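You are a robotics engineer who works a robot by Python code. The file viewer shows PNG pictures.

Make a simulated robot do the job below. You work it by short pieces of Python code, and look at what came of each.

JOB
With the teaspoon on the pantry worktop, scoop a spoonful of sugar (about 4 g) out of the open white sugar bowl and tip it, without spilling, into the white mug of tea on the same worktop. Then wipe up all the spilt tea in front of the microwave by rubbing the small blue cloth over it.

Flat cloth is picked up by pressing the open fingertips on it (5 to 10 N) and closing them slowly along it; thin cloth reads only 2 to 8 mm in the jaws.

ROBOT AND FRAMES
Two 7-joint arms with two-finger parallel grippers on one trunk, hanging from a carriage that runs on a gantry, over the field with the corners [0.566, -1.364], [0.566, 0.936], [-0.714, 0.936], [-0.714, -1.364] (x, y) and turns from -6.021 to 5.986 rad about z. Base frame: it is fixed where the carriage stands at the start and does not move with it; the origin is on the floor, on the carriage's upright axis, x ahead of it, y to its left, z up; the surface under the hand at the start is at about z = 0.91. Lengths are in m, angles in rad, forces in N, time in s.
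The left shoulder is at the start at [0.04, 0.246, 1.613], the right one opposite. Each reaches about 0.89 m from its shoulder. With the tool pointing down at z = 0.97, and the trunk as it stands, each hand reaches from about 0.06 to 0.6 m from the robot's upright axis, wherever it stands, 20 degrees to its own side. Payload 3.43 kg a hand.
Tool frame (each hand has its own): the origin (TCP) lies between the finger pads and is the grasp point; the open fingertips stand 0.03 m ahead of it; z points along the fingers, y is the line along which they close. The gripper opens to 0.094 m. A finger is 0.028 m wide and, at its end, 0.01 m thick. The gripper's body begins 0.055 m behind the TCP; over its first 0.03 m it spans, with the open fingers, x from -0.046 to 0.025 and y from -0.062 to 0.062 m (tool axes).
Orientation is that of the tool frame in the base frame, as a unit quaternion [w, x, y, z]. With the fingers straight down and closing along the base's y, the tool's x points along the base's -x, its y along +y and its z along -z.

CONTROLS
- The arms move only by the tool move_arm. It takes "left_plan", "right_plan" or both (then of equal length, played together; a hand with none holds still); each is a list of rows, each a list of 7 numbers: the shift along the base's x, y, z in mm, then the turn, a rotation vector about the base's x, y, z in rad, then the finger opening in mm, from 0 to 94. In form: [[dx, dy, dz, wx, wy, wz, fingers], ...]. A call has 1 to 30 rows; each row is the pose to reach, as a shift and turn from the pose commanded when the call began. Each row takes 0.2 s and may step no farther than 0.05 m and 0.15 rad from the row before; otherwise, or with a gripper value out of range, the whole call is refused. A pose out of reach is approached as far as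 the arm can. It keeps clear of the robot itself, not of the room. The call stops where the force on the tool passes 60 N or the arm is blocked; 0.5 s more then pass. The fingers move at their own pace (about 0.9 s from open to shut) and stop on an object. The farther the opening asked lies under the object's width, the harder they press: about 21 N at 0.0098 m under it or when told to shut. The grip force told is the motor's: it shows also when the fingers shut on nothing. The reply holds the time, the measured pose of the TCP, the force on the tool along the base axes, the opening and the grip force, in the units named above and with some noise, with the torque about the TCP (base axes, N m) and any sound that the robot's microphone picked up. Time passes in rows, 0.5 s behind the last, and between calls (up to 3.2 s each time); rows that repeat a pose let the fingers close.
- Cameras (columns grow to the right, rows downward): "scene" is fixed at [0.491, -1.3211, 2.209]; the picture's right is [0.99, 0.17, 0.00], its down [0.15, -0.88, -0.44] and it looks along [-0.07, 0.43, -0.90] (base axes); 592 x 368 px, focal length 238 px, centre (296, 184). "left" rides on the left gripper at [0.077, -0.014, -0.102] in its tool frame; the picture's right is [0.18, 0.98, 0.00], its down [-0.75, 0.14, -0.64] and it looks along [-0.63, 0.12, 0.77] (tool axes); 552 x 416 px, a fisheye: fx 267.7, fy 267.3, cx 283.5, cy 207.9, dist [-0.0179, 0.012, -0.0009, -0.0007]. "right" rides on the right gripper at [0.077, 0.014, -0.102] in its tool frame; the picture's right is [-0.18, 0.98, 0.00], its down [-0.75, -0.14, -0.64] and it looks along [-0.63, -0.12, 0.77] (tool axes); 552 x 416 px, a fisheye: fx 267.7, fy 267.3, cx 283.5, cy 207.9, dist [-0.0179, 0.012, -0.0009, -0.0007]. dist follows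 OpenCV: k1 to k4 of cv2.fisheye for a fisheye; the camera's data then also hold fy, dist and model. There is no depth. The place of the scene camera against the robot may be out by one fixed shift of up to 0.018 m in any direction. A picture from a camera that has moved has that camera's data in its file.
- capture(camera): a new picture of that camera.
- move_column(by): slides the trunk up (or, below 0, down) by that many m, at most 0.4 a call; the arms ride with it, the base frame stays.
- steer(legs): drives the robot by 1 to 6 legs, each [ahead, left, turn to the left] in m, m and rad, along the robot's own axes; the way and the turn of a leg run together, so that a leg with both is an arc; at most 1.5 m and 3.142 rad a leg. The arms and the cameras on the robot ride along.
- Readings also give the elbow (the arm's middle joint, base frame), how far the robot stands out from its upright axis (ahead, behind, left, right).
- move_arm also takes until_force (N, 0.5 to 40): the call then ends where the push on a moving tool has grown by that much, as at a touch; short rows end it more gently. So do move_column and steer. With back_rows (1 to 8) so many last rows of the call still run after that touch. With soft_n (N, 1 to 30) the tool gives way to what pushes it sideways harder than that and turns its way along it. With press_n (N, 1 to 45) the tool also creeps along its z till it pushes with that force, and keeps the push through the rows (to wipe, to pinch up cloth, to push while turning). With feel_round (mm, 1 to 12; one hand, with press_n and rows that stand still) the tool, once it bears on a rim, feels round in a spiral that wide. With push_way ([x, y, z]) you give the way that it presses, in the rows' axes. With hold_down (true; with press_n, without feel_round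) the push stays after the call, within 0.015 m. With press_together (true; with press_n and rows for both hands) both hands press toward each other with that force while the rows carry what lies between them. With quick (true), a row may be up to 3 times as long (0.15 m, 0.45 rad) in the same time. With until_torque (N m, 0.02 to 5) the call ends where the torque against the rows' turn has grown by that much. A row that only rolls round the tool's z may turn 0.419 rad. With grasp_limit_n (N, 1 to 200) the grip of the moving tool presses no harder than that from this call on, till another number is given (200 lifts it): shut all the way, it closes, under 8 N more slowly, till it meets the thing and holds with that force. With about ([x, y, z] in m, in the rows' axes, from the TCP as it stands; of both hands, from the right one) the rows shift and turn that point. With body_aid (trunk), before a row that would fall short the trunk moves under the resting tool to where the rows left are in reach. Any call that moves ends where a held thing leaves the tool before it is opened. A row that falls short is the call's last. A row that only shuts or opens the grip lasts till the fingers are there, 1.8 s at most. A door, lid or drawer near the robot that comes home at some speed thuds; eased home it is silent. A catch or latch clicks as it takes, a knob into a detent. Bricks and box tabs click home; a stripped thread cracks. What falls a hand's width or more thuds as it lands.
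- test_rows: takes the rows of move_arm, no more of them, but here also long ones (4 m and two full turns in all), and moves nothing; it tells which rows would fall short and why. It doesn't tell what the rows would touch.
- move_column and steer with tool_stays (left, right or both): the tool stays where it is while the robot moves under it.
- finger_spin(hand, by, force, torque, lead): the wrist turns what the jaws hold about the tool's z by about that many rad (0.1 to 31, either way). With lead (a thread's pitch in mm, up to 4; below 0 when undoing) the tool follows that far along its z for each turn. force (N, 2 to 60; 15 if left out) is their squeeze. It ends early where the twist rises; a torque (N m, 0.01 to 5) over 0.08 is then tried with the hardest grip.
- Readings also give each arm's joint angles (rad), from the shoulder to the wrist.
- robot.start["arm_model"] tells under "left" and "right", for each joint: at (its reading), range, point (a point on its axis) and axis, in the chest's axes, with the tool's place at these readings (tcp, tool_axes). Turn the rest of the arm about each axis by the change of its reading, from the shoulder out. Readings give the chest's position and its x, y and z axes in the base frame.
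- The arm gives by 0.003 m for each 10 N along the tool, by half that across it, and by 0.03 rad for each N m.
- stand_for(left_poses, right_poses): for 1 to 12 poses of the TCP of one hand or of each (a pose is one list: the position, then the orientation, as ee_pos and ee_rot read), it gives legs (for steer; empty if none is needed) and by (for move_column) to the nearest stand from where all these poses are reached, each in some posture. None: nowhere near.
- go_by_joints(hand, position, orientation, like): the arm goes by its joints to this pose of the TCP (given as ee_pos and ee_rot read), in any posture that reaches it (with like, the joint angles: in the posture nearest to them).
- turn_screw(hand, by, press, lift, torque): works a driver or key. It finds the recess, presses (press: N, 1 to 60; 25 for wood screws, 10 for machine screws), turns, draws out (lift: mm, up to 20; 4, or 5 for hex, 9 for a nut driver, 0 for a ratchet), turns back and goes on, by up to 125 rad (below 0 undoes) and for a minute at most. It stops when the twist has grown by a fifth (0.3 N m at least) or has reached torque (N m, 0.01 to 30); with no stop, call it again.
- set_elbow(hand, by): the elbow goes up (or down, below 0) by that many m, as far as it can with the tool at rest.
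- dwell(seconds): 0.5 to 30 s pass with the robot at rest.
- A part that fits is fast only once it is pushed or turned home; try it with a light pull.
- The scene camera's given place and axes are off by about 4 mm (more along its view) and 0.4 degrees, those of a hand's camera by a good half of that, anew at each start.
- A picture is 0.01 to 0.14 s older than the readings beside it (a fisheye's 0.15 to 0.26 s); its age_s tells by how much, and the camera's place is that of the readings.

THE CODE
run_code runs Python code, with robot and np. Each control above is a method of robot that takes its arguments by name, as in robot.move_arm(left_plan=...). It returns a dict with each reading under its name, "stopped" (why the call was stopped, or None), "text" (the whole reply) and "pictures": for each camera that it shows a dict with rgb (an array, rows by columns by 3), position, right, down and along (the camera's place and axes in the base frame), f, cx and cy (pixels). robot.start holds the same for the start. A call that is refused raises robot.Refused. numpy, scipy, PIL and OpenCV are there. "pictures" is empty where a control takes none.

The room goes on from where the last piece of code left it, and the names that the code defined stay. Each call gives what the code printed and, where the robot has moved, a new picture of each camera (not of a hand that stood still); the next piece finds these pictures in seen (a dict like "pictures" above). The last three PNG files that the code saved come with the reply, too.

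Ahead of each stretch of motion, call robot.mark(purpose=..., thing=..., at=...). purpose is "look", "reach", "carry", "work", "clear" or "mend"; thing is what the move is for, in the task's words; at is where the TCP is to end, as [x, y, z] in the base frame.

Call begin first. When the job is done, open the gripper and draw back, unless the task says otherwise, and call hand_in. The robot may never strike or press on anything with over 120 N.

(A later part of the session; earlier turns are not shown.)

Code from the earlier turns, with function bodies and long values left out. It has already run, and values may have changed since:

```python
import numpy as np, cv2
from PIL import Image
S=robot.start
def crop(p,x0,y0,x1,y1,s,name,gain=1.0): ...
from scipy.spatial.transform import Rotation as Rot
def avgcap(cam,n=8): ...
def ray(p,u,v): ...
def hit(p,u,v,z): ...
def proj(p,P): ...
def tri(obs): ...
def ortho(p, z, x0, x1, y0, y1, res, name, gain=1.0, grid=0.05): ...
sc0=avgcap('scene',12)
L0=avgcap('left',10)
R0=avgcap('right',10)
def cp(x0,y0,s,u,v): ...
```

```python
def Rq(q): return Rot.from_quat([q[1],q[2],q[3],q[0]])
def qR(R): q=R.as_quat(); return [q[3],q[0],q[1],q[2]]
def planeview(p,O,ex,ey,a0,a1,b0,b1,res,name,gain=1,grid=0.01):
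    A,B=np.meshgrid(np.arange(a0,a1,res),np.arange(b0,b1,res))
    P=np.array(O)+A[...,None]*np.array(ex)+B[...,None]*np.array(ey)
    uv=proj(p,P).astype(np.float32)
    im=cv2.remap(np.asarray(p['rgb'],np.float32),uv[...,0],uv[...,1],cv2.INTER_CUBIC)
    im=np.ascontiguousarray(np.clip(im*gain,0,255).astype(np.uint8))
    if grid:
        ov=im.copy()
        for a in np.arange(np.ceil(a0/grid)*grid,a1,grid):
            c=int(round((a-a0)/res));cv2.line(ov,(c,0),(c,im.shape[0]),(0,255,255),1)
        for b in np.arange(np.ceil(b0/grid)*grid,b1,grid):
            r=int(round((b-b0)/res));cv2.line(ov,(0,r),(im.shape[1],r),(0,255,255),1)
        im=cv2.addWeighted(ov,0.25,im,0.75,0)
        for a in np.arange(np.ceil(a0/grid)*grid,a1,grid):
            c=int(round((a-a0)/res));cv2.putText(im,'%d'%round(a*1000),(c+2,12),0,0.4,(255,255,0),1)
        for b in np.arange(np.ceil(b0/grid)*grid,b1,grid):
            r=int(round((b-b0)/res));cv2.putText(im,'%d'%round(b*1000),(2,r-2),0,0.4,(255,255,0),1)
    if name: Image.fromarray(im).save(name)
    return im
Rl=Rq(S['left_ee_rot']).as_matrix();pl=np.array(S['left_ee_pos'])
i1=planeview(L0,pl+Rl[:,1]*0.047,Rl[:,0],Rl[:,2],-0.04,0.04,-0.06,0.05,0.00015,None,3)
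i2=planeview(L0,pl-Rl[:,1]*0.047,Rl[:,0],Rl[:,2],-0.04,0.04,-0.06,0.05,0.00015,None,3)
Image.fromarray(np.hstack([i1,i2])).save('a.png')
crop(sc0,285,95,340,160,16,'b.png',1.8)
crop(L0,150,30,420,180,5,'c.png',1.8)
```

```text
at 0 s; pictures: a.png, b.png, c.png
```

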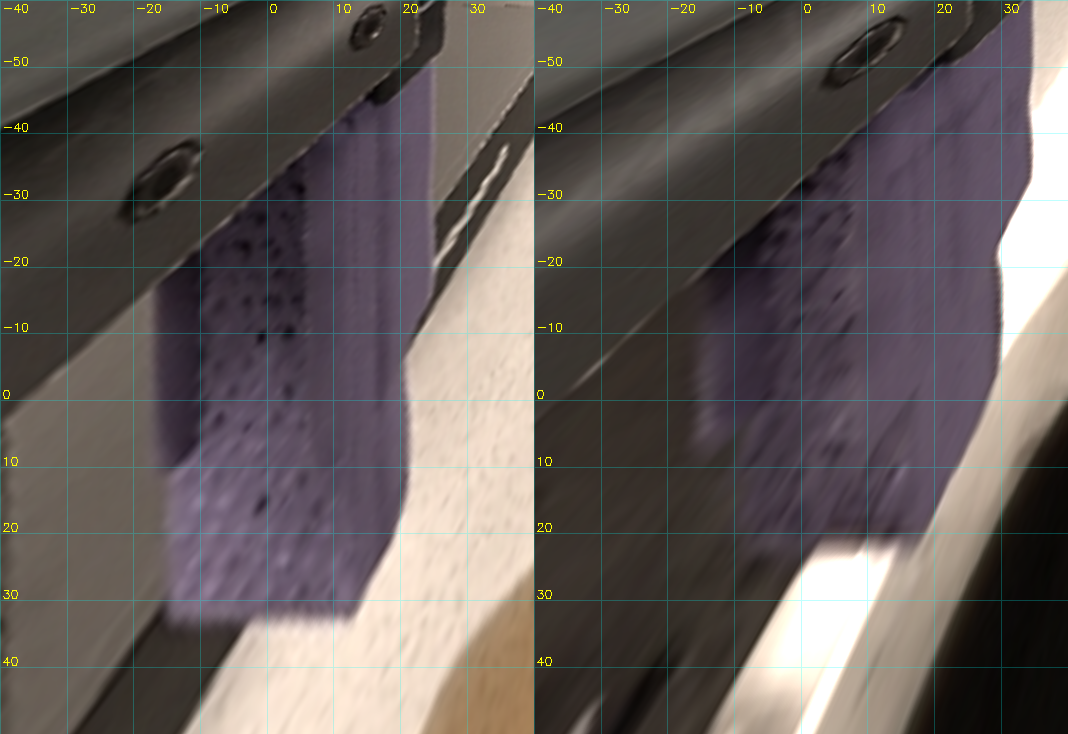

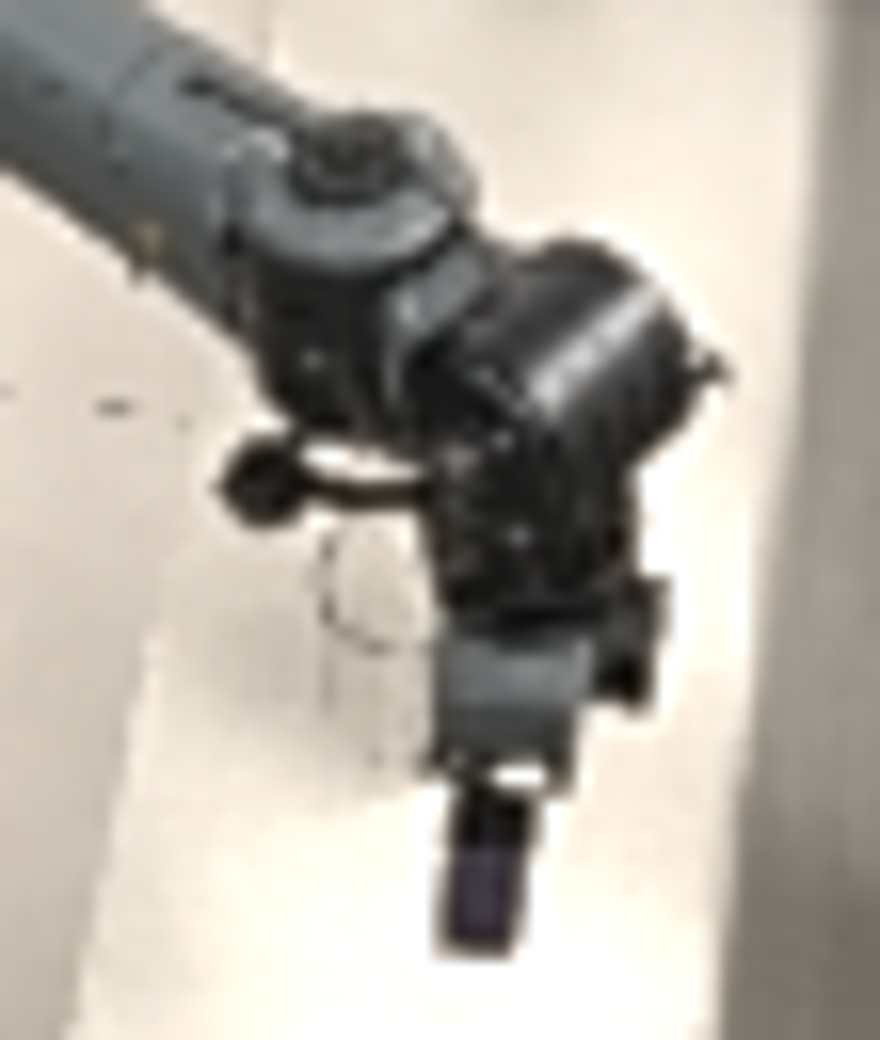

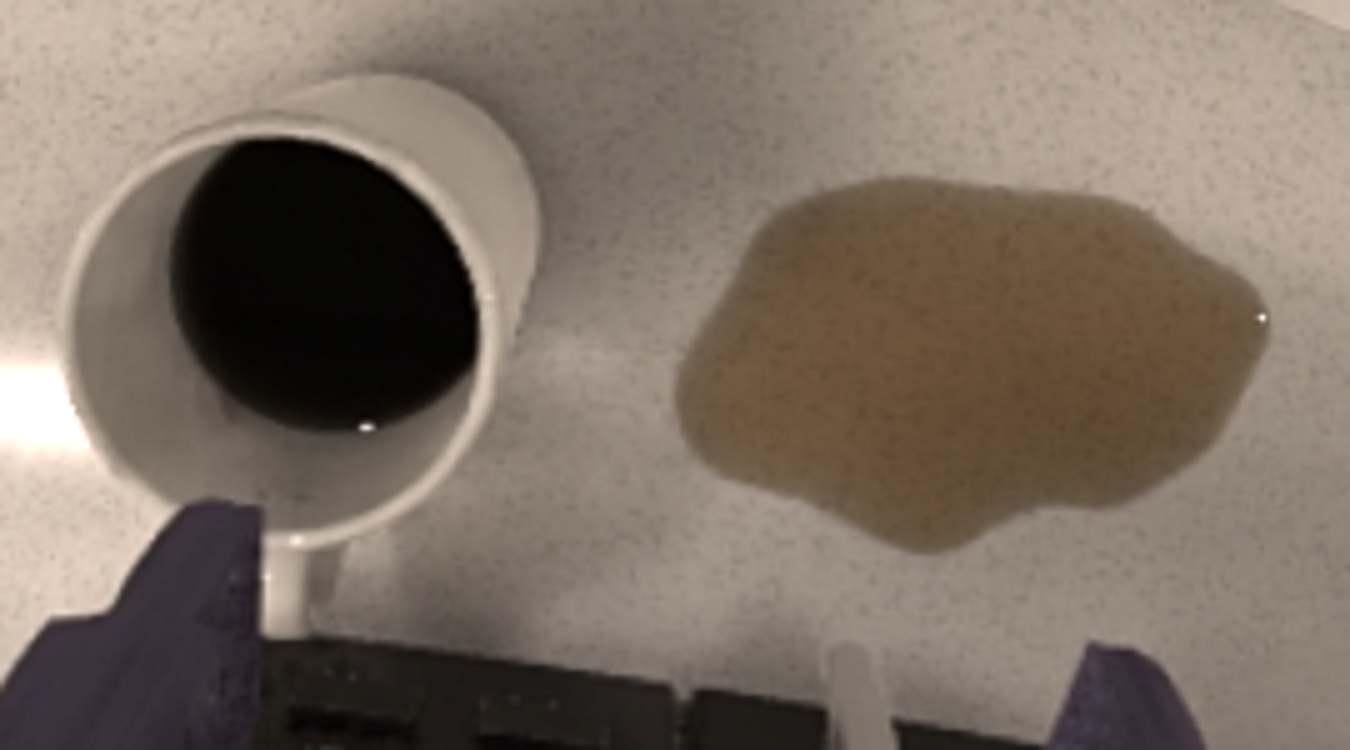

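```python
from scipy.spatial.transform import Slerp
from scipy.optimize import least_squares
D=np.deg2rad
RD=Rot.from_matrix(np.diag([-1.,1,-1]))
def ypr(y,p,r=0): return Rot.from_euler('ZYX',[y,p,r],degrees=True)
def Rtool(yaw,lean): return ypr(yaw,-lean)*RD
mount={}
for h,p in (('left',L0),('right',R0)):
    R=Rq(S[h+'_ee_rot']).as_matrix();t=np.array(S[h+'_ee_pos']);q=S['pictures'][h]
    mount[h]=dict(position=R.T@(q['position']-t),right=R.T@q['right'],down=R.T@q['down'],along=R.T@q['along'])
print(mount)
def vcam(h,pos,R):
    p={k:v for k,v in (L0 if h=='left' else R0).items()};M=R.as_matrix()
    for k in('right','down','along'):p[k]=M@mount[h][k]
    p['position']=np.array(pos)+M@mount[h]['position'];return p
pts=np.array([[0.401,-0.117,0.912],[0.538,-0.154,0.92],[0.715,0.015,0.975]])
for pos,yaw,lean in (([0.42,-0.14,1.12],-12,15),([0.42,-0.14,1.12],-8,18),([0.41,-0.17,1.13],-5,20),([0.40,-0.12,1.10],-15,25),([0.38,-0.11,1.03],-15,30)):
    c=vcam('right',pos,Rtool(yaw,lean));print(pos,yaw,lean,c['position'],proj(c,pts).round(0).tolist())
def pose(p,R): return list(map(float,p))+list(map(float,qR(R)))
poses=[pose([0.415,-0.121,0.944],Rtool(-15,30)),pose([0.65,0.0,1.05],Rtool(15,-28)),pose([0.62,-0.01,1.0],Rtool(15,5)),pose([0.60,-0.015,1.05],Rtool(15,30)),pose([0.39,0.03,1.06],Rtool(80,30))]
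print(robot.stand_for(right_poses=poses))
```

```text
{'left': {'position': array([ 0.0768, -0.0155, -0.1024]), 'right': array([0.1838, 0.983 , 0.0001]), 'down': array([-0.7539,  0.141 , -0.6416]), 'along': array([-0.6308,  0.1178,  0.767 ])}, 'right': {'position': array([ 0.0766,  0.0144, -0.1027]), 'right': array([-0.1827,  0.9832, -0.0004]), 'down': array([-0.7541, -0.1405, -0.6416]), 'along': array([-0.6309, -0.1168,  0.767 ])}}
[0.42, -0.14, 1.12] -12 15 [ 0.3246 -0.105   1.1994] [[287.0, 22.0], [300.0, 128.0], [433.0, 202.0]]
[0.42, -0.14, 1.12] -8 18 [ 0.3184 -0.1111  1.194 ] [[287.0, 14.0], [292.0, 121.0], [420.0, 199.0]]
[0.41, -0.17, 1.13] -5 20 [ 0.3045 -0.1463  1.2003] [[317.0, 9.0], [310.0, 111.0], [423.0, 192.0]]
[0.4, -0.12, 1.1] -15 25 [ 0.2947 -0.0768  1.1607] [[271.0, 22.0], [293.0, 123.0], [429.0, 186.0]]
[0.38, -0.11, 1.03] -15 30 [ 0.27   -0.0656  1.0806] [[272.0, 70.0], [295.0, 163.0], [431.0, 214.0]]
{'stopped': None, 'text': 'legs: [[0.225, 0.15, 0.0]]\nby: -0.1', 'legs': [[0.225, 0.15, 0.0]], 'by': -0.1, 'pictures': {}}
at 0 s; pictures: scene
```

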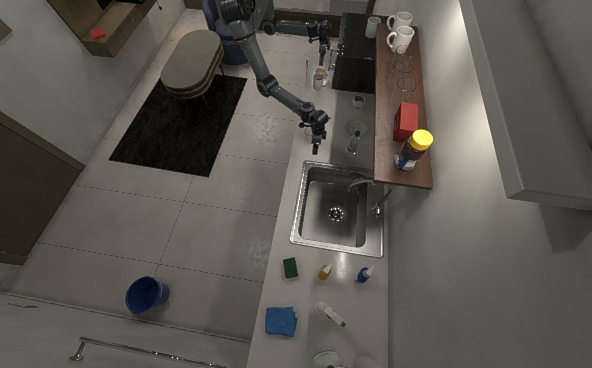

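```python
AM=S['arm_model']
def fk(h,q,full=False):
    m=AM[h];R=np.eye(3);t=np.zeros(3);P=[]
    for i in range(7):
        p=np.array(m['point'][i]);a=np.array(m['axis'][i]);a=a/np.linalg.norm(a)
        P.append(R@p+t)
        Ri=cv2.Rodrigues(a*(q[i]-m['at'][i]))[0];t=R@(p-Ri@p)+t;R=R@Ri
    T=R@np.array(m['tcp'])+t;M=R@np.array(m['tool_axes']).T
    return (T,M,np.array(P)) if full else (T,M)
def ik(h,pos,R,chest,hd,q0):
    Rc=ypr(np.rad2deg(hd),0).as_matrix();p=Rc.T@(np.array(pos)-chest);M=Rc.T@R.as_matrix()
    rg=np.array(AM[h]['range']);q0=np.clip(q0,rg[:,0]+1e-3,rg[:,1]-1e-3)
    def f(q):
        T,Mq=fk(h,q);return np.r_[(T-p),0.3*Rot.from_matrix(Mq@M.T).as_rotvec(),0.003*(q-q0)]
    s=least_squares(f,q0,bounds=(rg[:,0],rg[:,1]),max_nfev=60)
    P=fk(h,s.x,True)[2]@Rc.T+chest
    return s.x,np.linalg.norm(s.fun[:6]),P
G=ypr(0,-30)*RD   # tool in spoon frame
tcp_s=np.array([-0.102,0,0.024])
def spoonpose(c,y,p,r=0):
    Rs=ypr(y,p,r);return np.array(c)+Rs.apply(tcp_s),Rs*G
seq=[('grasp',([0.515,-0.149,0.921],-15,0)),('over',([0.71,0.015,1.02],20,45)),('dig',([0.715,0.015,0.94],20,60)),('lev',([0.72,0.015,0.95],20,25)),('out',([0.715,0.015,1.02],20,0)),('mid',([0.5,0.04,1.03],45,0)),('mug',([0.405,0.145,1.02],75,0)),('tip1',([0.405,0.145,1.0],75,25,-45)),('tip2',([0.405,0.145,1.0],75,35,-90)),('tip3',([0.405,0.145,1.0],75,35,-110)),('mug',([0.405,0.145,1.02],75,0)),('tip1+',([0.405,0.145,1.0],75,25,45)),('tip2+',([0.405,0.145,1.0],75,35,90))]
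for chest,hd in (([0.2,0.05,1.613],0),([0.15,0.05,1.55],0),([0.12,0.0,1.55],0.4)):
    print(chest,hd);q=np.array(AM['right']['at'])
    for n,a in seq:
        p,R=spoonpose(*a);q,e,P=ik('right',p,R,np.array(chest),hd,q);print(' ',n,q.round(2),round(e,4),'elb',P[3].round(2),'j5',P[4].round(2),'wr',P[5].round(2))
```

```text
[0.2, 0.05, 1.613] 0
  grasp [-0.7  -0.4   0.05  1.65  0.22 -0.35 -0.25] 0.0001 elb [ 0.06 -0.07  1.35] j5 [ 0.27 -0.08  1.16] wr [ 0.32 -0.1   1.11]
  over [ 0.33 -0.14 -0.42  1.26  0.1  -1.88 -0.01] 0.0001 elb [ 0.37 -0.14  1.31] j5 [ 0.63 -0.01  1.29] wr [0.7  0.01 1.29]
  dig [ 0.82 -0.31 -0.25  0.19  0.   -1.56  0.05] 0.0086 elb [ 0.49 -0.09  1.42] j5 [0.71 0.01 1.25] wr [0.77 0.03 1.21]
  lev [ 0.11 -0.05 -0.43  1.33  0.02 -1.36  0.06] 0.0001 elb [ 0.31 -0.17  1.28] j5 [ 0.56 -0.05  1.21] wr [ 0.63 -0.02  1.2 ]
  out [-0.16  0.11 -0.5   1.66  0.11 -0.95  0.06] 0.0 elb [ 0.21 -0.22  1.27] j5 [ 0.46 -0.08  1.22] wr [ 0.53 -0.05  1.21]
  mid [-0.54  0.44 -0.57  2.03 -0.1  -0.82  0.02] 0.0 elb [ 0.1  -0.33  1.33] j5 [ 0.31 -0.15  1.24] wr [ 0.36 -0.1   1.22]
  mug [-0.4   0.41 -0.71  1.93 -0.41 -0.86 -0.12] 0.0 elb [ 0.14 -0.31  1.31] j5 [ 0.33 -0.12  1.22] wr [ 0.35 -0.05  1.21]
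  tip1 [-0.62  0.04 -1.03  1.72  1.03 -0.34 -1.76] 0.0001 elb [ 0.06 -0.18  1.33] j5 [0.18 0.06 1.24] wr [0.24 0.06 1.2 ]
  tip2 [-0.48  0.12 -1.22  1.35  1.12  0.3  -1.88] 0.0 elb [ 0.09 -0.21  1.31] j5 [0.12 0.03 1.16] wr [0.18 0.04 1.11]
  tip3 [-0.4   0.14 -1.26  1.14  1.13  0.6  -1.84] 0.0 elb [ 0.12 -0.22  1.3 ] j5 [ 0.12 -0.01  1.1 ] wr [ 0.18 -0.    1.06]
  mug [-0.8  -0.38 -0.1   1.93 -0.39 -1.06 -1.17] 0.0003 elb [ 0.04 -0.07  1.37] j5 [ 0.28 -0.07  1.23] wr [ 0.35 -0.04  1.21]
  tip1+ [-0.36 -0.4  -0.15  1.65  0.   -1.89 -0.8 ] 0.0 elb [ 0.16 -0.06  1.31] j5 [ 0.43 -0.02  1.22] wr [ 0.5  -0.01  1.2 ]
  tip2+ [ 0.58 -0.35  0.43  0.03  1.47 -1.85 -1.85] 0.0289 elb [ 0.44 -0.09  1.36] j5 [0.57 0.01 1.13] wr [ 0.56 -0.05  1.08]
[0.15, 0.05, 1.55] 0
  grasp [-0.69 -0.4  -0.05  1.84  0.36 -0.54 -0.34] 0.0001 elb [ 0.02 -0.06  1.29] j5 [ 0.26 -0.07  1.15] wr [ 0.32 -0.1   1.11]
  over [ 0.49 -0.17 -0.41  1.2   0.18 -1.98 -0.1 ] 0.0001 elb [ 0.37 -0.13  1.27] j5 [ 0.63 -0.01  1.28] wr [0.7  0.01 1.29]
  dig [ 0.94 -0.31 -0.21  0.18  0.   -1.66  0.02] 0.0137 elb [ 0.47 -0.09  1.39] j5 [0.7  0.01 1.24] wr [0.76 0.03 1.21]
  lev [ 0.22 -0.09 -0.38  1.35 -0.   -1.5   0.04] 0.0001 elb [ 0.29 -0.16  1.23] j5 [ 0.56 -0.05  1.2 ] wr [ 0.63 -0.02  1.2 ]
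  out [-0.05  0.06 -0.43  1.73  0.04 -1.13  0.05] 0.0 elb [ 0.2  -0.2   1.21] j5 [ 0.46 -0.08  1.2 ] wr [ 0.53 -0.05  1.21]
  mid [-0.51  0.28 -0.36  2.15 -0.43 -1.03  0.11] 0.0001 elb [ 0.06 -0.28  1.25] j5 [ 0.31 -0.16  1.22] wr [ 0.36 -0.1   1.22]
  mug [-0.39  0.23 -0.46  2.05 -0.86 -1.05  0.07] 0.0001 elb [ 0.09 -0.26  1.23] j5 [ 0.34 -0.12  1.21] wr [ 0.35 -0.05  1.21]
  tip1 [ 0.49  0.23 -1.7   1.91 -1.16 -1.83  1.16] 0.0002 elb [ 0.34 -0.24  1.25] j5 [0.31 0.04 1.23] wr [0.24 0.06 1.2 ]
  tip2 [ 0.92 -0.18 -2.57  1.74 -0.4  -2.01  0.71] 0.0262 elb [ 0.44 -0.12  1.33] j5 [0.26 0.03 1.17] wr [0.2  0.04 1.12]
  tip3 [ 0.9  -0.23 -2.57  1.6  -0.83 -2.01  0.93] 0.0767 elb [ 0.43 -0.1   1.33] j5 [0.27 0.05 1.15] wr [0.22 0.03 1.09]
  mug [ 1.08  0.51 -2.19  2.08 -0.24 -0.72  1.22] 0.0001 elb [ 0.45 -0.34  1.39] j5 [ 0.39 -0.1   1.25] wr [ 0.35 -0.05  1.21]
  tip1+ [ 1.18  0.32 -1.99  1.67 -0.86  0.25  1.94] 0.0001 elb [ 0.49 -0.28  1.41] j5 [ 0.53 -0.03  1.27] wr [ 0.5  -0.01  1.2 ]
  tip2+ [ 0.96  0.34 -1.85  1.27 -0.9   0.87  2.14] 0.0 elb [ 0.45 -0.28  1.35] j5 [ 0.57 -0.08  1.18] wr [ 0.55 -0.06  1.11]
[0.12, 0.0, 1.55] 0.4
  grasp [-0.73 -0.4  -0.03  1.87  0.55 -0.5  -0.09] 0.0001 elb [ 0.03 -0.16  1.3 ] j5 [ 0.26 -0.08  1.15] wr [ 0.32 -0.1   1.11]
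  over [ 0.34 -0.04 -0.04  1.43  0.01 -2.01  0.1 ] 0.0137 elb [ 0.38 -0.14  1.24] j5 [ 0.63 -0.02  1.27] wr [0.7  0.01 1.28]
  dig [ 0.64 -0.04  0.01  0.75  0.   -1.92  0.08] 0.0001 elb [ 0.46 -0.11  1.3 ] j5 [0.71 0.01 1.22] wr [0.78 0.04 1.2 ]
  lev [ 0.08  0.   -0.09  1.55  0.03 -1.54  0.11] 0.0001 elb [ 0.31 -0.19  1.21] j5 [ 0.56 -0.05  1.2 ] wr [ 0.63 -0.02  1.2 ]
  out [-0.2   0.13 -0.23  1.86  0.19 -1.13  0.13] 0.0 elb [ 0.23 -0.26  1.21] j5 [ 0.46 -0.09  1.2 ] wr [ 0.53 -0.05  1.21]
  mid [-0.66  0.34 -0.36  2.23  0.05 -0.97  0.06] 0.0 elb [ 0.13 -0.37  1.28] j5 [ 0.31 -0.16  1.22] wr [ 0.36 -0.1   1.22]
  mug [-0.51  0.29 -0.42  2.13 -0.43 -1.01  0.03] 0.0001 elb [ 0.16 -0.34  1.25] j5 [ 0.34 -0.12  1.21] wr [ 0.35 -0.05  1.21]
  tip1 [ 0.41  0.34 -1.54  1.93 -0.82 -1.91  1.02] 0.0001 elb [ 0.41 -0.24  1.25] j5 [0.31 0.03 1.23] wr [0.24 0.06 1.2 ]
  tip2 [ 0.92 -0.04 -2.5   1.69 -0.01 -2.01  0.48] 0.0493 elb [ 0.47 -0.08  1.33] j5 [0.27 0.02 1.15] wr [0.21 0.04 1.11]
  tip3 [ 0.89 -0.12 -2.57  1.52 -0.37 -2.01  0.65] 0.0797 elb [ 0.45 -0.06  1.32] j5 [0.27 0.03 1.12] wr [0.22 0.03 1.06]
  mug [ 1.06  0.66 -2.23  2.13 -0.03 -0.88  1.33] 0.0001 elb [ 0.54 -0.29  1.39] j5 [ 0.4  -0.1   1.24] wr [ 0.35 -0.05  1.21]
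  tip1+ [ 1.21  0.62 -2.06  1.82 -0.61  0.17  2.13] 0.0001 elb [ 0.57 -0.27  1.43] j5 [ 0.53 -0.03  1.27] wr [ 0.5  -0.01  1.2 ]
  tip2+ [ 0.9   0.69 -1.84  1.51 -0.48  0.78  2.42] 0.0 elb [ 0.52 -0.31  1.37] j5 [ 0.56 -0.1   1.18] wr [ 0.55 -0.06  1.11]
at 0 s; pictures: none, as the robot has not moved
```

```python
cmd={h:[np.array(S[h+'_ee_pos']),Rq(S[h+'_ee_rot']),94.] for h in('left','right')}
last=S
def show(r,h='right'):
    R=Rq(r[h+'_ee_rot']);e=(R*RD.inv()).as_euler('ZYX',degrees=True)
    print('t',r['time_s'],'stop',r['stopped'],'pos',np.array(r[h+'_ee_pos']),'ypr',e.round(1),'F',r[h+'_force'],'M',r[h+'_moment'],'gap',r[h+'_finger_gap'],r[h+'_finger_force'],'q',r[h+'_joint angles'],'elb',r[h+'_elbow'],'chest',r['chest position'])
def torows(h,poses):
    p0,R0_,g0=cmd[h]
    return [[*map(float,(np.array(p)-p0)*1000),*map(float,(R*R0_.inv()).as_rotvec()),float(g)] for p,R,g in poses]
def sync(h,r): cmd[h][0]=np.array(r[h+'_ee_pos']);cmd[h][1]=Rq(r[h+'_ee_rot'])
def play(h,poses,**kw):
    global last
    r=robot.move_arm(**{h+'_plan':torows(h,poses)},**kw);last=r
    cmd[h]=[np.array(poses[-1][0],float),poses[-1][1],poses[-1][2]]
    if r['stopped'] or 'press_n' in kw or 'soft_n' in kw: sync(h,r)
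    show(r,h);return r
def ease(n):
    t=np.arange(1,n+1)/n; return 0.35*t+0.65*(3*t**2-2*t**3)
def line(h,p,R,g,n,via=None,frm=None):
    p0,R0_,g0=frm or cmd[h];p=np.array(p,float);sl=Slerp([0,1],Rot.concatenate([R0_,R]));out=[]
    for s in np.clip(ease(n),0,1):
        q=p0+(p-p0)*s if via is None else (1-s)**2*p0+2*s*(1-s)*np.array(via)+s*s*p
        out.append((q,sl(s),g0+(g-g0)*s))
    return out
P=line('right',[0.44,-0.14,1.14],Rtool(-12,13),34,13)
print(robot.test_rows(right_plan=torows('right',P))['text'])
robot.mark(purpose='reach',thing='teaspoon',at=[0.415,-0.121,0.945])
r=play('right',P)
R1=avgcap('right',10);sc1=avgcap('scene',8)
crop(R1,0,0,552,416,2.4,'a.png',1.4)
u,v=proj(R1,[0.715,0.015,0.96]);crop(R1,int(u)-45,int(v)-45,int(u)+45,int(v)+45,10,'b.png',2.0);print(int(u)-45,int(v)-45)
ortho(R1,0.915,0.37,0.57,-0.21,-0.06,0.0002,'c.png',1.3,0.01)
```

```text
every row is in reach
t 3.2 stop None pos [ 0.4392 -0.1398  1.1397] ypr [-11.9 -13.   -0.2] F [-0.3, -0.2, -0.5] M [0.01, 0.02, 0.0] gap 0.0333 0.0 q [0.038, 0.175, -0.518, 1.833, 0.351, -1.616, 0.393] elb [0.0781, -0.2918, 1.2786] chest [0.0009, 0.0002, 1.6131]
381 139
at 3 s; pictures: scene, right, a.png, b.png, c.png
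```

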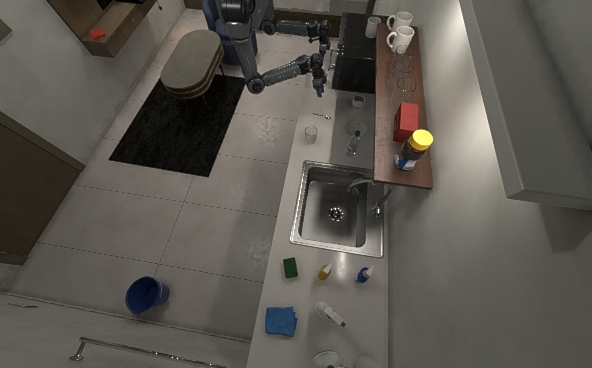

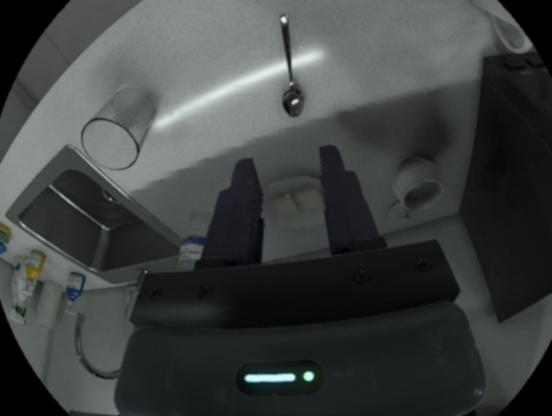

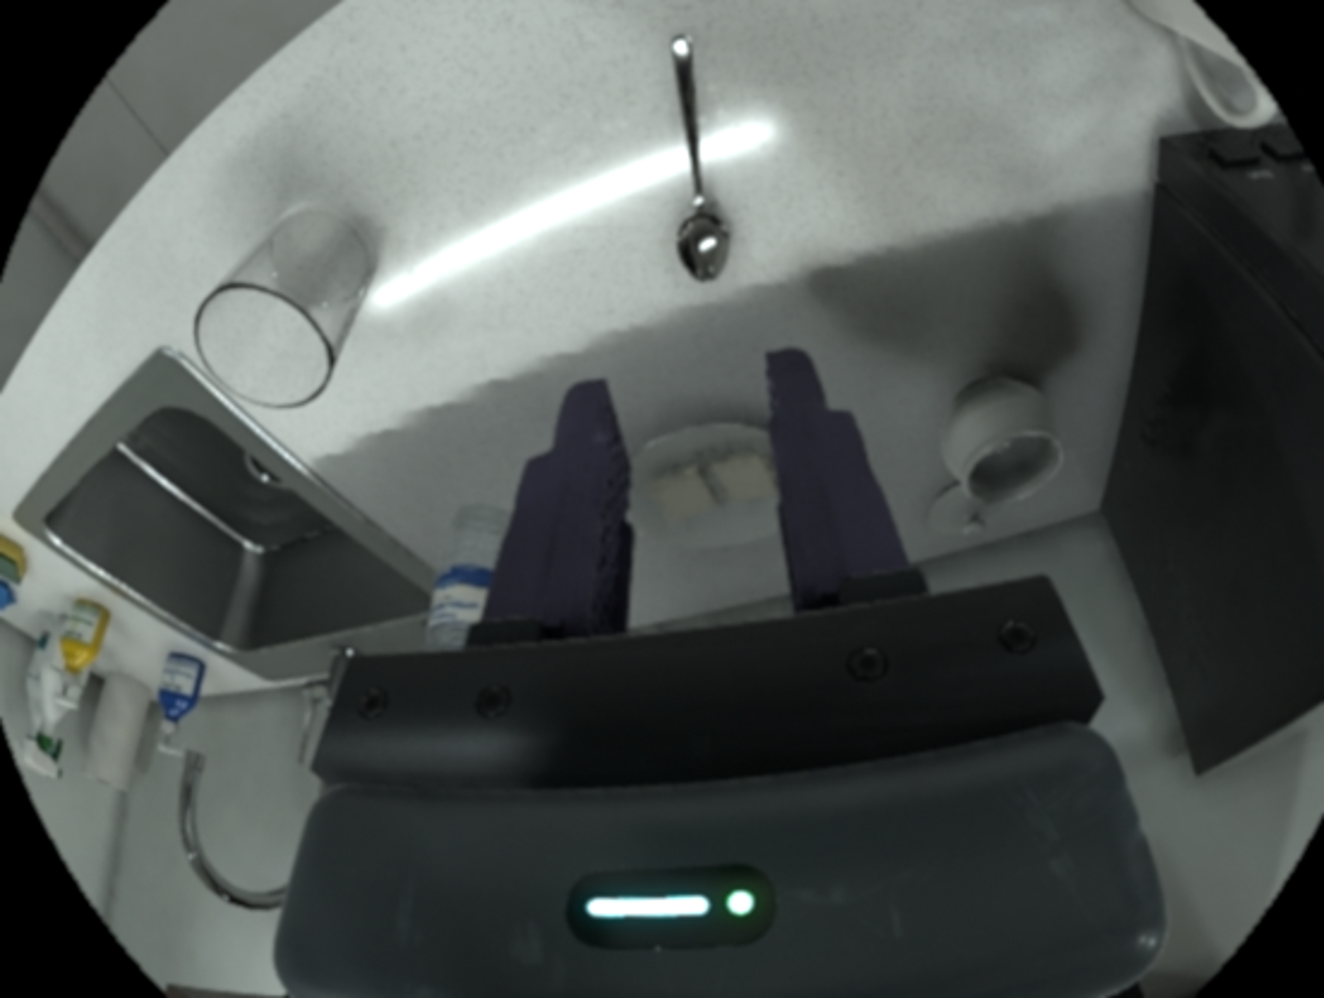

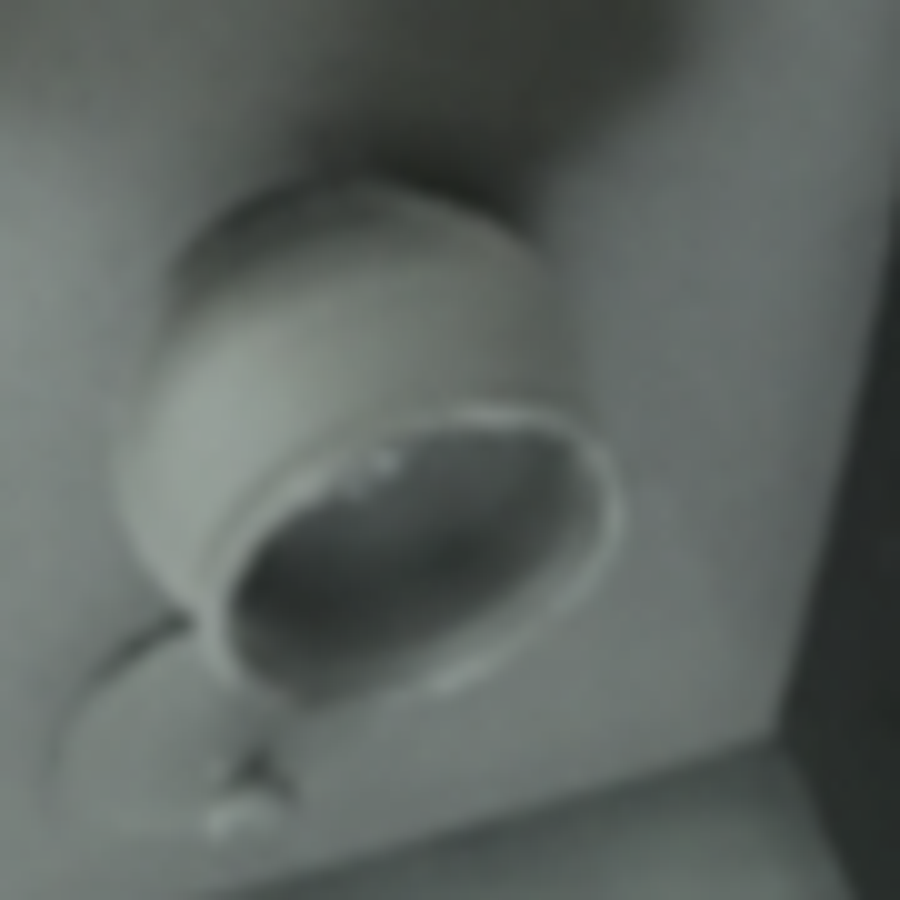

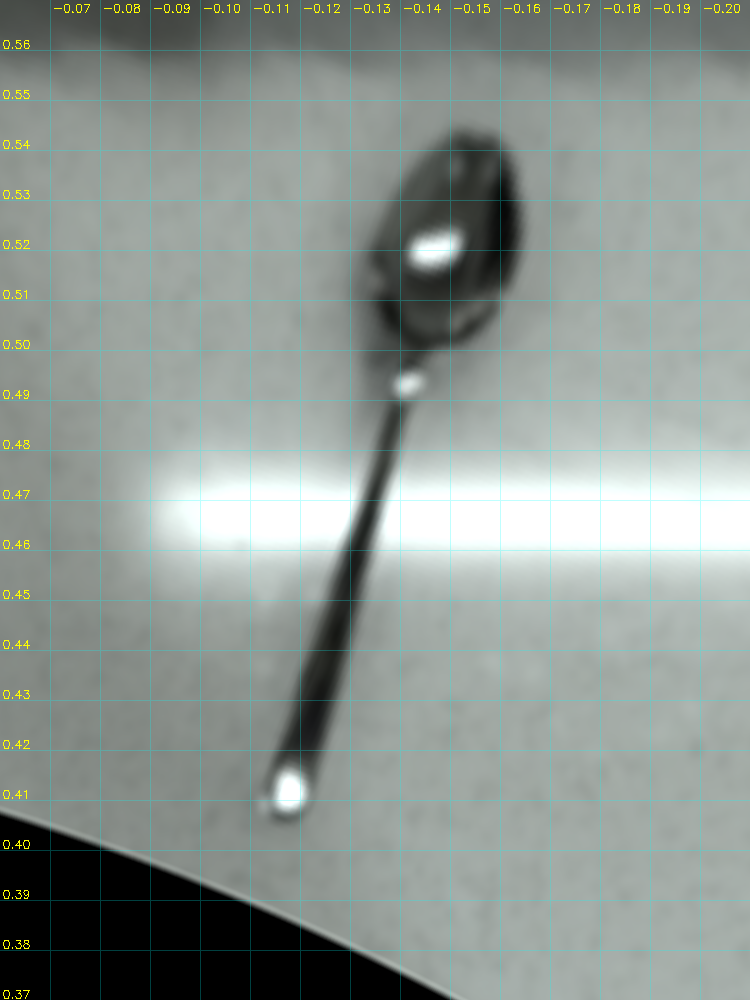

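```python
e=np.array([0.4055,-0.1165,0]);ud=ypr(-16,0).apply([1,0,0])
i1=planeview(L0,e+[0,0,0.91],ud,[0,0,-1],-0.015,0.15,-0.03,0.015,0.00014,None,1.5)
i2=planeview(R0,e+[0,0,0.91],ud,[0,0,-1],-0.015,0.15,-0.03,0.015,0.00014,None,1.4)
i3=planeview(sc1,e+[0,0,0.91],ud,[0,0,-1],-0.015,0.15,-0.03,0.015,0.00014,None,1.4)
Image.fromarray(np.vstack([i1,i2,i3])).save('a.png')
rim=[(215,605),(235,550),(290,490),(400,432),(490,414),(570,425),(608,470),(616,520),(595,570),(530,630),(450,682),(240,675),(218,640)]
def fitc(p,uv,z):
    P=np.array([hit(p,u,v,z) for u,v in uv])[:,:2]
    s=least_squares(lambda c:np.linalg.norm(P-c[:2],axis=1)-c[2],[*P.mean(0),0.04]);return s.x,np.std(s.fun)
for z in(0.96,0.97,0.975,0.98,0.985): print(z,fitc(R1,[cp(381,139,10,*a) for a in rim],z))
print('sugar',tri([(R1,*cp(381,139,10,365,475)),(sc0,*cp(300,55,11,660,512))]))
crop(R1,210,125,380,275,7,'b.png',3.0)
crop(sc1,345,90,372,114,36,'c.png',2.2)
print('mw',tri([(R1,1198/2.4,775/2.4),(sc0,*cp(240,0,4,540,236))]),hit(R1,1160/2.4,138/2.4,0.92),hit(R1,1102/2.4,510/2.4,0.91))
```

```text
0.96 (array([0.741 , 0.0072, 0.0399]), np.float64(0.0006844632584967564))
0.97 (array([0.726 , 0.003 , 0.0383]), np.float64(0.0006584874232596865))
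0.975 (array([0.7185, 0.0009, 0.0376]), np.float64(0.0006454995056411406))
0.98 (array([ 0.711 , -0.0012,  0.0368]), np.float64(0.0006325115880226284))
0.985 (array([ 0.7035, -0.0034,  0.0361]), np.float64(0.0006195236704040926))
sugar (array([0.7201, 0.0006, 0.9557]), [array([1.4, 1.1]), array([-0.2,  0.4])])
mw (array([0.7473, 0.0726, 1.2189]), [array([8.4, 5.6]), array([-0.1,  3. ])]) [0.5228 0.132  0.92  ] [0.9371 0.138  0.91  ]
at 3 s; pictures: a.png, b.png, c.png
```

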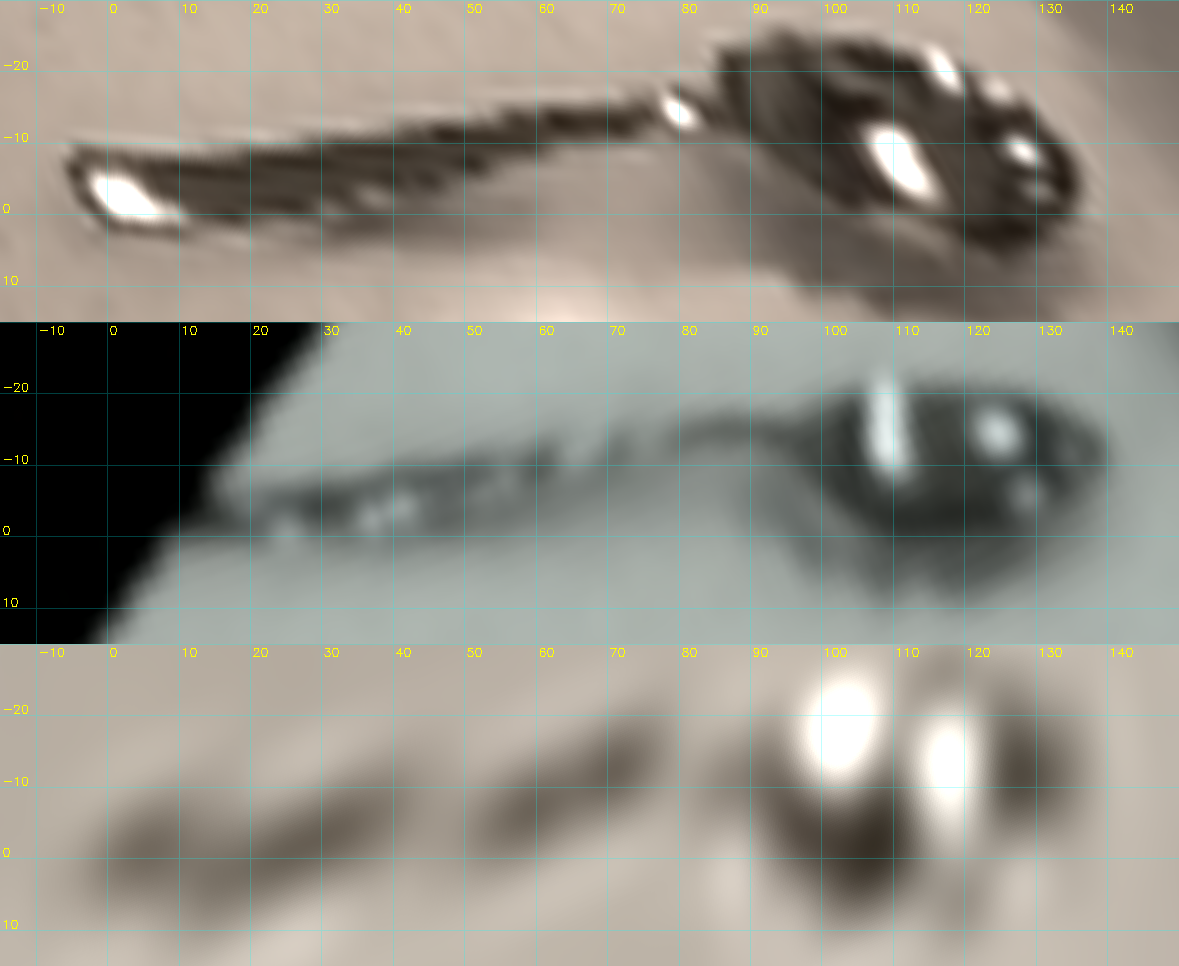

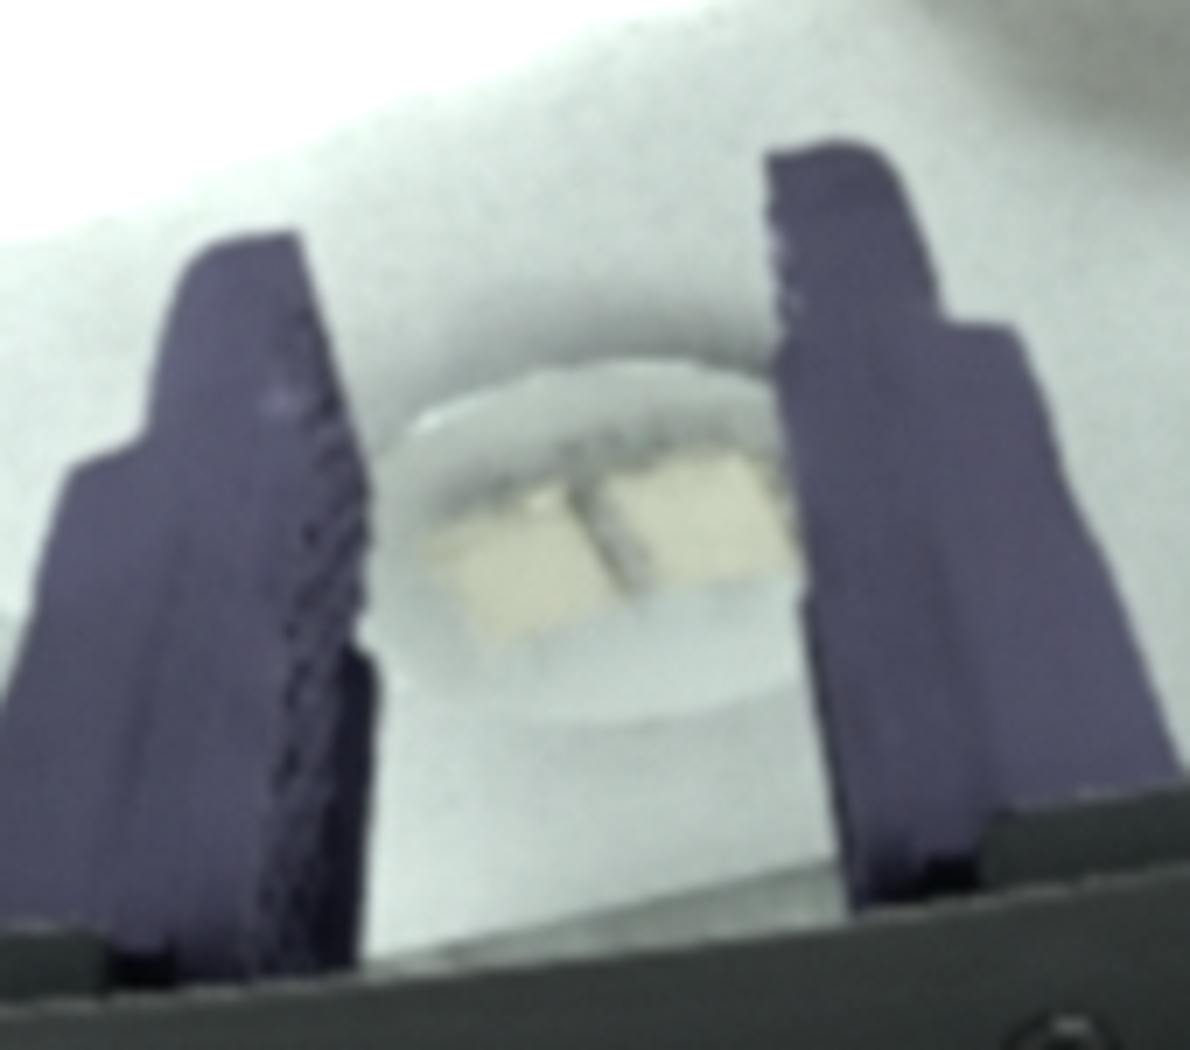

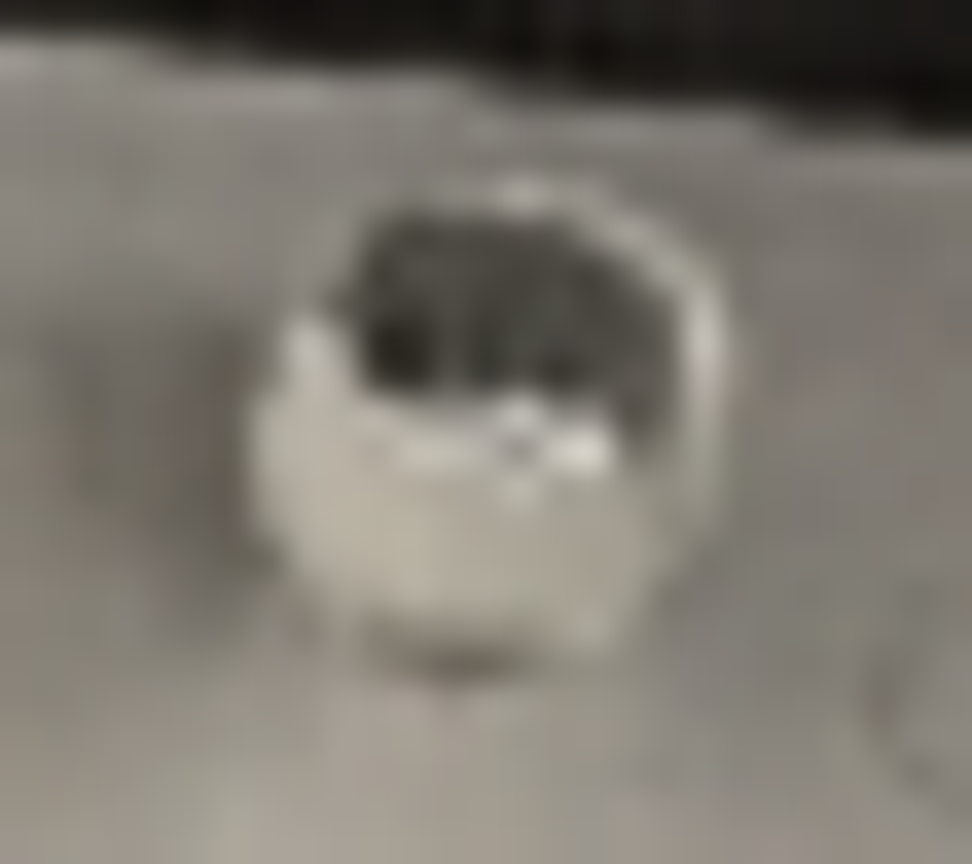

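```python
FL=Rot.from_euler('z',180,degrees=True)
aL=28
G=ypr(0,-aL)*RD*FL
# spoon frame: origin on the table under u=116 mm, lifted 12 mm (centre of bowl rim)
corner_s=np.array([0.030-0.116,0,-0.012+0.0005])
tcp_s=corner_s-G.apply([-0.014,0,0.03]);print(tcp_s)
c0=e+ud*0.116+[0,0,0.922]
def mkseq(hb,hm):
    return [('grasp',(c0,-16,0)),('lift',(c0+[0,0,0.1],-10,0)),('look',([0.715,0.0,1.02],hb,10)),('over',([0.705,0.0,0.985],hb,45)),('dig',([0.705,0.0,0.94],hb,55)),('lev',([0.725,0.0,0.945],hb,28)),('out',([0.72,0.0,1.02],hb,-7)),('mid',([0.5,0.04,1.03],(hb+hm)/2,-7)),('mug',([0.405,0.145,1.02],hm,-7)),('tip1',([0.405,0.145,1.01],hm,10,45)),('tip2',([0.405,0.145,1.0],hm,20,90)),('tip3',([0.405,0.145,1.0],hm,20,115))]
for chest,hd,hb,hm in (([0.22,0.0,1.6],0.25,0,20),([0.22,0.0,1.6],0.25,5,35),([0.16,0.0,1.58],0.5,0,25)):
    print(chest,hd,hb,hm);q=np.array(r['right_joint angles']);q[6]=-2.6
    for n,a in mkseq(hb,hm):
        p,R=spoonpose(*a);ch,h_=(np.array(chest),hd) if n not in('grasp','lift') else (np.array([0,0,1.613]),0)
        q,er,P=ik('right',p,R,ch,h_,q);print(' ',n,q.round(2),round(er,4),'elb',P[3].round(2),'wr',P[5].round(2))
def flipline(p1,R1_,g,n):
    p0,R0_,g0=cmd['right'];out=[]
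    # lean changes and the roll about the tool's z run together
    sl=Slerp([0,1],Rot.concatenate([R0_,R1_*FL]))
    for s in np.arange(1,n+1)/n:
        out.append((p0+(np.array(p1)-p0)*s,sl(s)*Rot.from_euler('z',-180*s,degrees=True),g0+(g-g0)*s))
    return out
pg,Rg=spoonpose(c0,-16,0);print(pg)
P=flipline(pg+[0,0,0.05],Rg,30,6)+[(pg,Rg,30)]
print(robot.test_rows(right_plan=torows('right',P))['text'])
def rel(p,R,ch,hd):
    Z=ypr(-np.rad2deg(hd),0);return Z.apply(p-np.array(ch))+[0,0,1.613],Z*R,30
for chest,hd,hb,hm in (([0.22,0.0,1.613],0.25,0,20),([0.22,0.0,1.613],0.25,5,35),([0.16,0.0,1.58],0.5,0,25)):
    PP=P+[(pg+[0,0,0.1],Rg,30)]+[rel(*spoonpose(*a),chest,hd) for n,a in mkseq(hb,hm)[2:]]
    try: print(len(PP),robot.test_rows(right_plan=torows('right',PP))['text'])
    except robot.Refused as ex: print(ex)
```

```text
[-0.0877  0.      0.0216]
[0.22, 0.0, 1.6] 0.25 0 20
  grasp [ 0.05  0.13 -0.74  1.21  0.44 -0.85 -2.48] 0.0001 elb [ 0.08 -0.27  1.28] wr [ 0.35 -0.1   1.11]
  lift [-0.01  0.29 -0.75  1.64  0.44 -1.11 -2.59] 0.0 elb [ 0.06 -0.32  1.28] wr [ 0.34 -0.12  1.21]
  look [ 0.01  0.25 -0.78  1.73  0.48 -1.38 -2.57] 0.0 elb [ 0.36 -0.28  1.27] wr [ 0.57 -0.    1.24]
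  over [ 0.18 -0.11 -0.27  1.37  0.35 -1.85 -2.95] 0.0 elb [ 0.39 -0.16  1.28] wr [ 0.71 -0.    1.24]
  dig [ 0.34 -0.18 -0.12  1.01  0.3  -1.81 -3.  ] 0.0 elb [ 0.44 -0.13  1.3 ] wr [ 0.76 -0.    1.19]
  lev [ 0.06 -0.07 -0.37  1.38  0.41 -1.46 -2.92] 0.0 elb [ 0.36 -0.18  1.27] wr [ 0.66 -0.    1.2 ]
  out [-0.14  0.09 -0.75  1.61  0.9  -0.86 -3.  ] 0.0001 elb [ 0.3  -0.24  1.26] wr [ 0.52 -0.    1.19]
  mid [-0.18  0.24 -1.46  1.72  1.43 -0.8  -3.  ] 0.0002 elb [ 0.28 -0.29  1.27] wr [0.3  0.01 1.2 ]
  mug [-0.23  0.   -1.58  1.45  1.4  -0.71 -3.  ] 0.0 elb [ 0.24 -0.22  1.27] wr [0.22 0.08 1.19]
  tip1 [-0.17  0.51 -1.32  1.85  0.2  -0.52 -1.81] 0.0001 elb [ 0.31 -0.37  1.29] wr [ 0.31 -0.03  1.17]
  tip2 [-0.23  0.48 -1.18  1.49  0.03  0.44 -1.28] 0.0001 elb [ 0.29 -0.37  1.29] wr [ 0.31 -0.09  1.06]
  tip3 [-0.27  0.25 -1.07  1.08  0.02  1.03 -1.15] 0.0001 elb [ 0.26 -0.3   1.27] wr [ 0.28 -0.08  0.99]
[0.22, 0.0, 1.6] 0.25 5 35
  grasp [ 0.05  0.13 -0.74  1.21  0.44 -0.85 -2.48] 0.0001 elb [ 0.08 -0.27  1.28] wr [ 0.35 -0.1   1.11]
  lift [-0.01  0.29 -0.75  1.64  0.44 -1.11 -2.59] 0.0 elb [ 0.06 -0.32  1.28] wr [ 0.34 -0.12  1.21]
  look [-0.04  0.24 -0.71  1.75  0.4  -1.35 -2.64] 0.0 elb [ 0.35 -0.29  1.27] wr [ 0.57 -0.01  1.24]
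  over [ 0.18 -0.1  -0.27  1.38  0.29 -1.85 -2.97] 0.0 elb [ 0.4  -0.16  1.27] wr [0.71 0.   1.24]
  dig [ 0.34 -0.17 -0.13  1.01  0.23 -1.82 -3.  ] 0.0 elb [ 0.44 -0.14  1.3 ] wr [0.76 0.   1.19]
  lev [ 0.05 -0.05 -0.36  1.4   0.31 -1.46 -2.93] 0.0 elb [ 0.36 -0.19  1.26] wr [ 0.66 -0.01  1.2 ]
  out [-0.18  0.13 -0.71  1.66  0.77 -0.86 -3.  ] 0.0001 elb [ 0.29 -0.26  1.26] wr [ 0.52 -0.02  1.19]
  mid [-0.2   0.37 -1.42  1.83  1.24 -0.78 -3.  ] 0.0002 elb [ 0.29 -0.33  1.28] wr [ 0.31 -0.03  1.2 ]
  mug [-0.09  0.2  -1.71  1.63  1.25 -0.81 -3.  ] 0.0001 elb [ 0.3  -0.27  1.26] wr [0.24 0.03 1.19]
  tip1 [ 0.09  0.62 -1.44  1.88 -0.09 -0.47 -1.62] 0.0002 elb [ 0.39 -0.39  1.31] wr [ 0.36 -0.05  1.17]
  tip2 [-0.01  0.56 -1.29  1.49 -0.17  0.48 -1.23] 0.0001 elb [ 0.36 -0.38  1.3 ] wr [ 0.38 -0.11  1.06]
  tip3 [-0.1   0.37 -1.2   1.11 -0.16  1.02 -1.13] 0.0001 elb [ 0.32 -0.32  1.27] wr [ 0.34 -0.11  0.99]
[0.16, 0.0, 1.58] 0.5 0 25
  grasp [ 0.05  0.13 -0.74  1.21  0.44 -0.85 -2.48] 0.0001 elb [ 0.08 -0.27  1.28] wr [ 0.35 -0.1   1.11]
  lift [-0.01  0.29 -0.75  1.64  0.44 -1.11 -2.59] 0.0 elb [ 0.06 -0.32  1.28] wr [ 0.34 -0.12  1.21]
  look [-0.12  0.27 -0.43  1.83  0.46 -1.41 -2.62] 0.0 elb [ 0.34 -0.27  1.25] wr [ 0.57 -0.    1.24]
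  over [ 0.17 -0.02 -0.    1.47  0.36 -1.92 -2.99] 0.0 elb [ 0.39 -0.15  1.25] wr [ 0.71 -0.    1.24]
  dig [ 0.32 -0.05  0.14  1.14  0.26 -1.9  -3.  ] 0.0 elb [ 0.43 -0.12  1.27] wr [ 0.76 -0.    1.19]
  lev [ 0.03 -0.02 -0.07  1.5   0.34 -1.52 -2.91] 0.0 elb [ 0.35 -0.17  1.24] wr [ 0.66 -0.    1.2 ]
  out [-0.2   0.14 -0.49  1.73  0.89 -0.93 -3.  ] 0.0001 elb [ 0.29 -0.24  1.24] wr [ 0.52 -0.    1.19]
  mid [-0.21  0.34 -1.28  1.88  1.47 -0.85 -3.  ] 0.0043 elb [ 0.3  -0.3   1.26] wr [ 0.31 -0.01  1.19]
  mug [-0.13  0.15 -1.51  1.65  1.47 -0.83 -3.  ] 0.0077 elb [ 0.29 -0.23  1.24] wr [0.23 0.06 1.18]
  tip1 [-0.06  0.69 -1.32  1.98  0.24 -0.53 -1.59] 0.0002 elb [ 0.4  -0.37  1.3 ] wr [ 0.32 -0.04  1.17]
  tip2 [-0.18  0.63 -1.2   1.61  0.24  0.43 -1.08] 0.0001 elb [ 0.36 -0.37  1.29] wr [ 0.33 -0.1   1.06]
  tip3 [-0.29  0.37 -1.02  1.24  0.28  0.98 -0.9 ] 0.0001 elb [ 0.29 -0.32  1.26] wr [ 0.3  -0.09  0.99]
[ 0.4327 -0.1243  0.9436]
every row is in reach
18 right hand would fall short: row 15 (row 15: the arm would meet the robot's body; short by 0.027 m and 0.035 rad; another posture of the arm reaches the last pose; with body_aid the robot looks for a place from which the rows are in reach)
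18 right hand would fall short: row 16, 17, 18 (row 16: the arm would meet the robot's body; short by 0.009 m and 0.524 rad; another posture of the arm reaches the last pose; with body_aid the robot looks for a place from which the rows are in reach)
18 every row is in reach
at 3 s; pictures: scene
```

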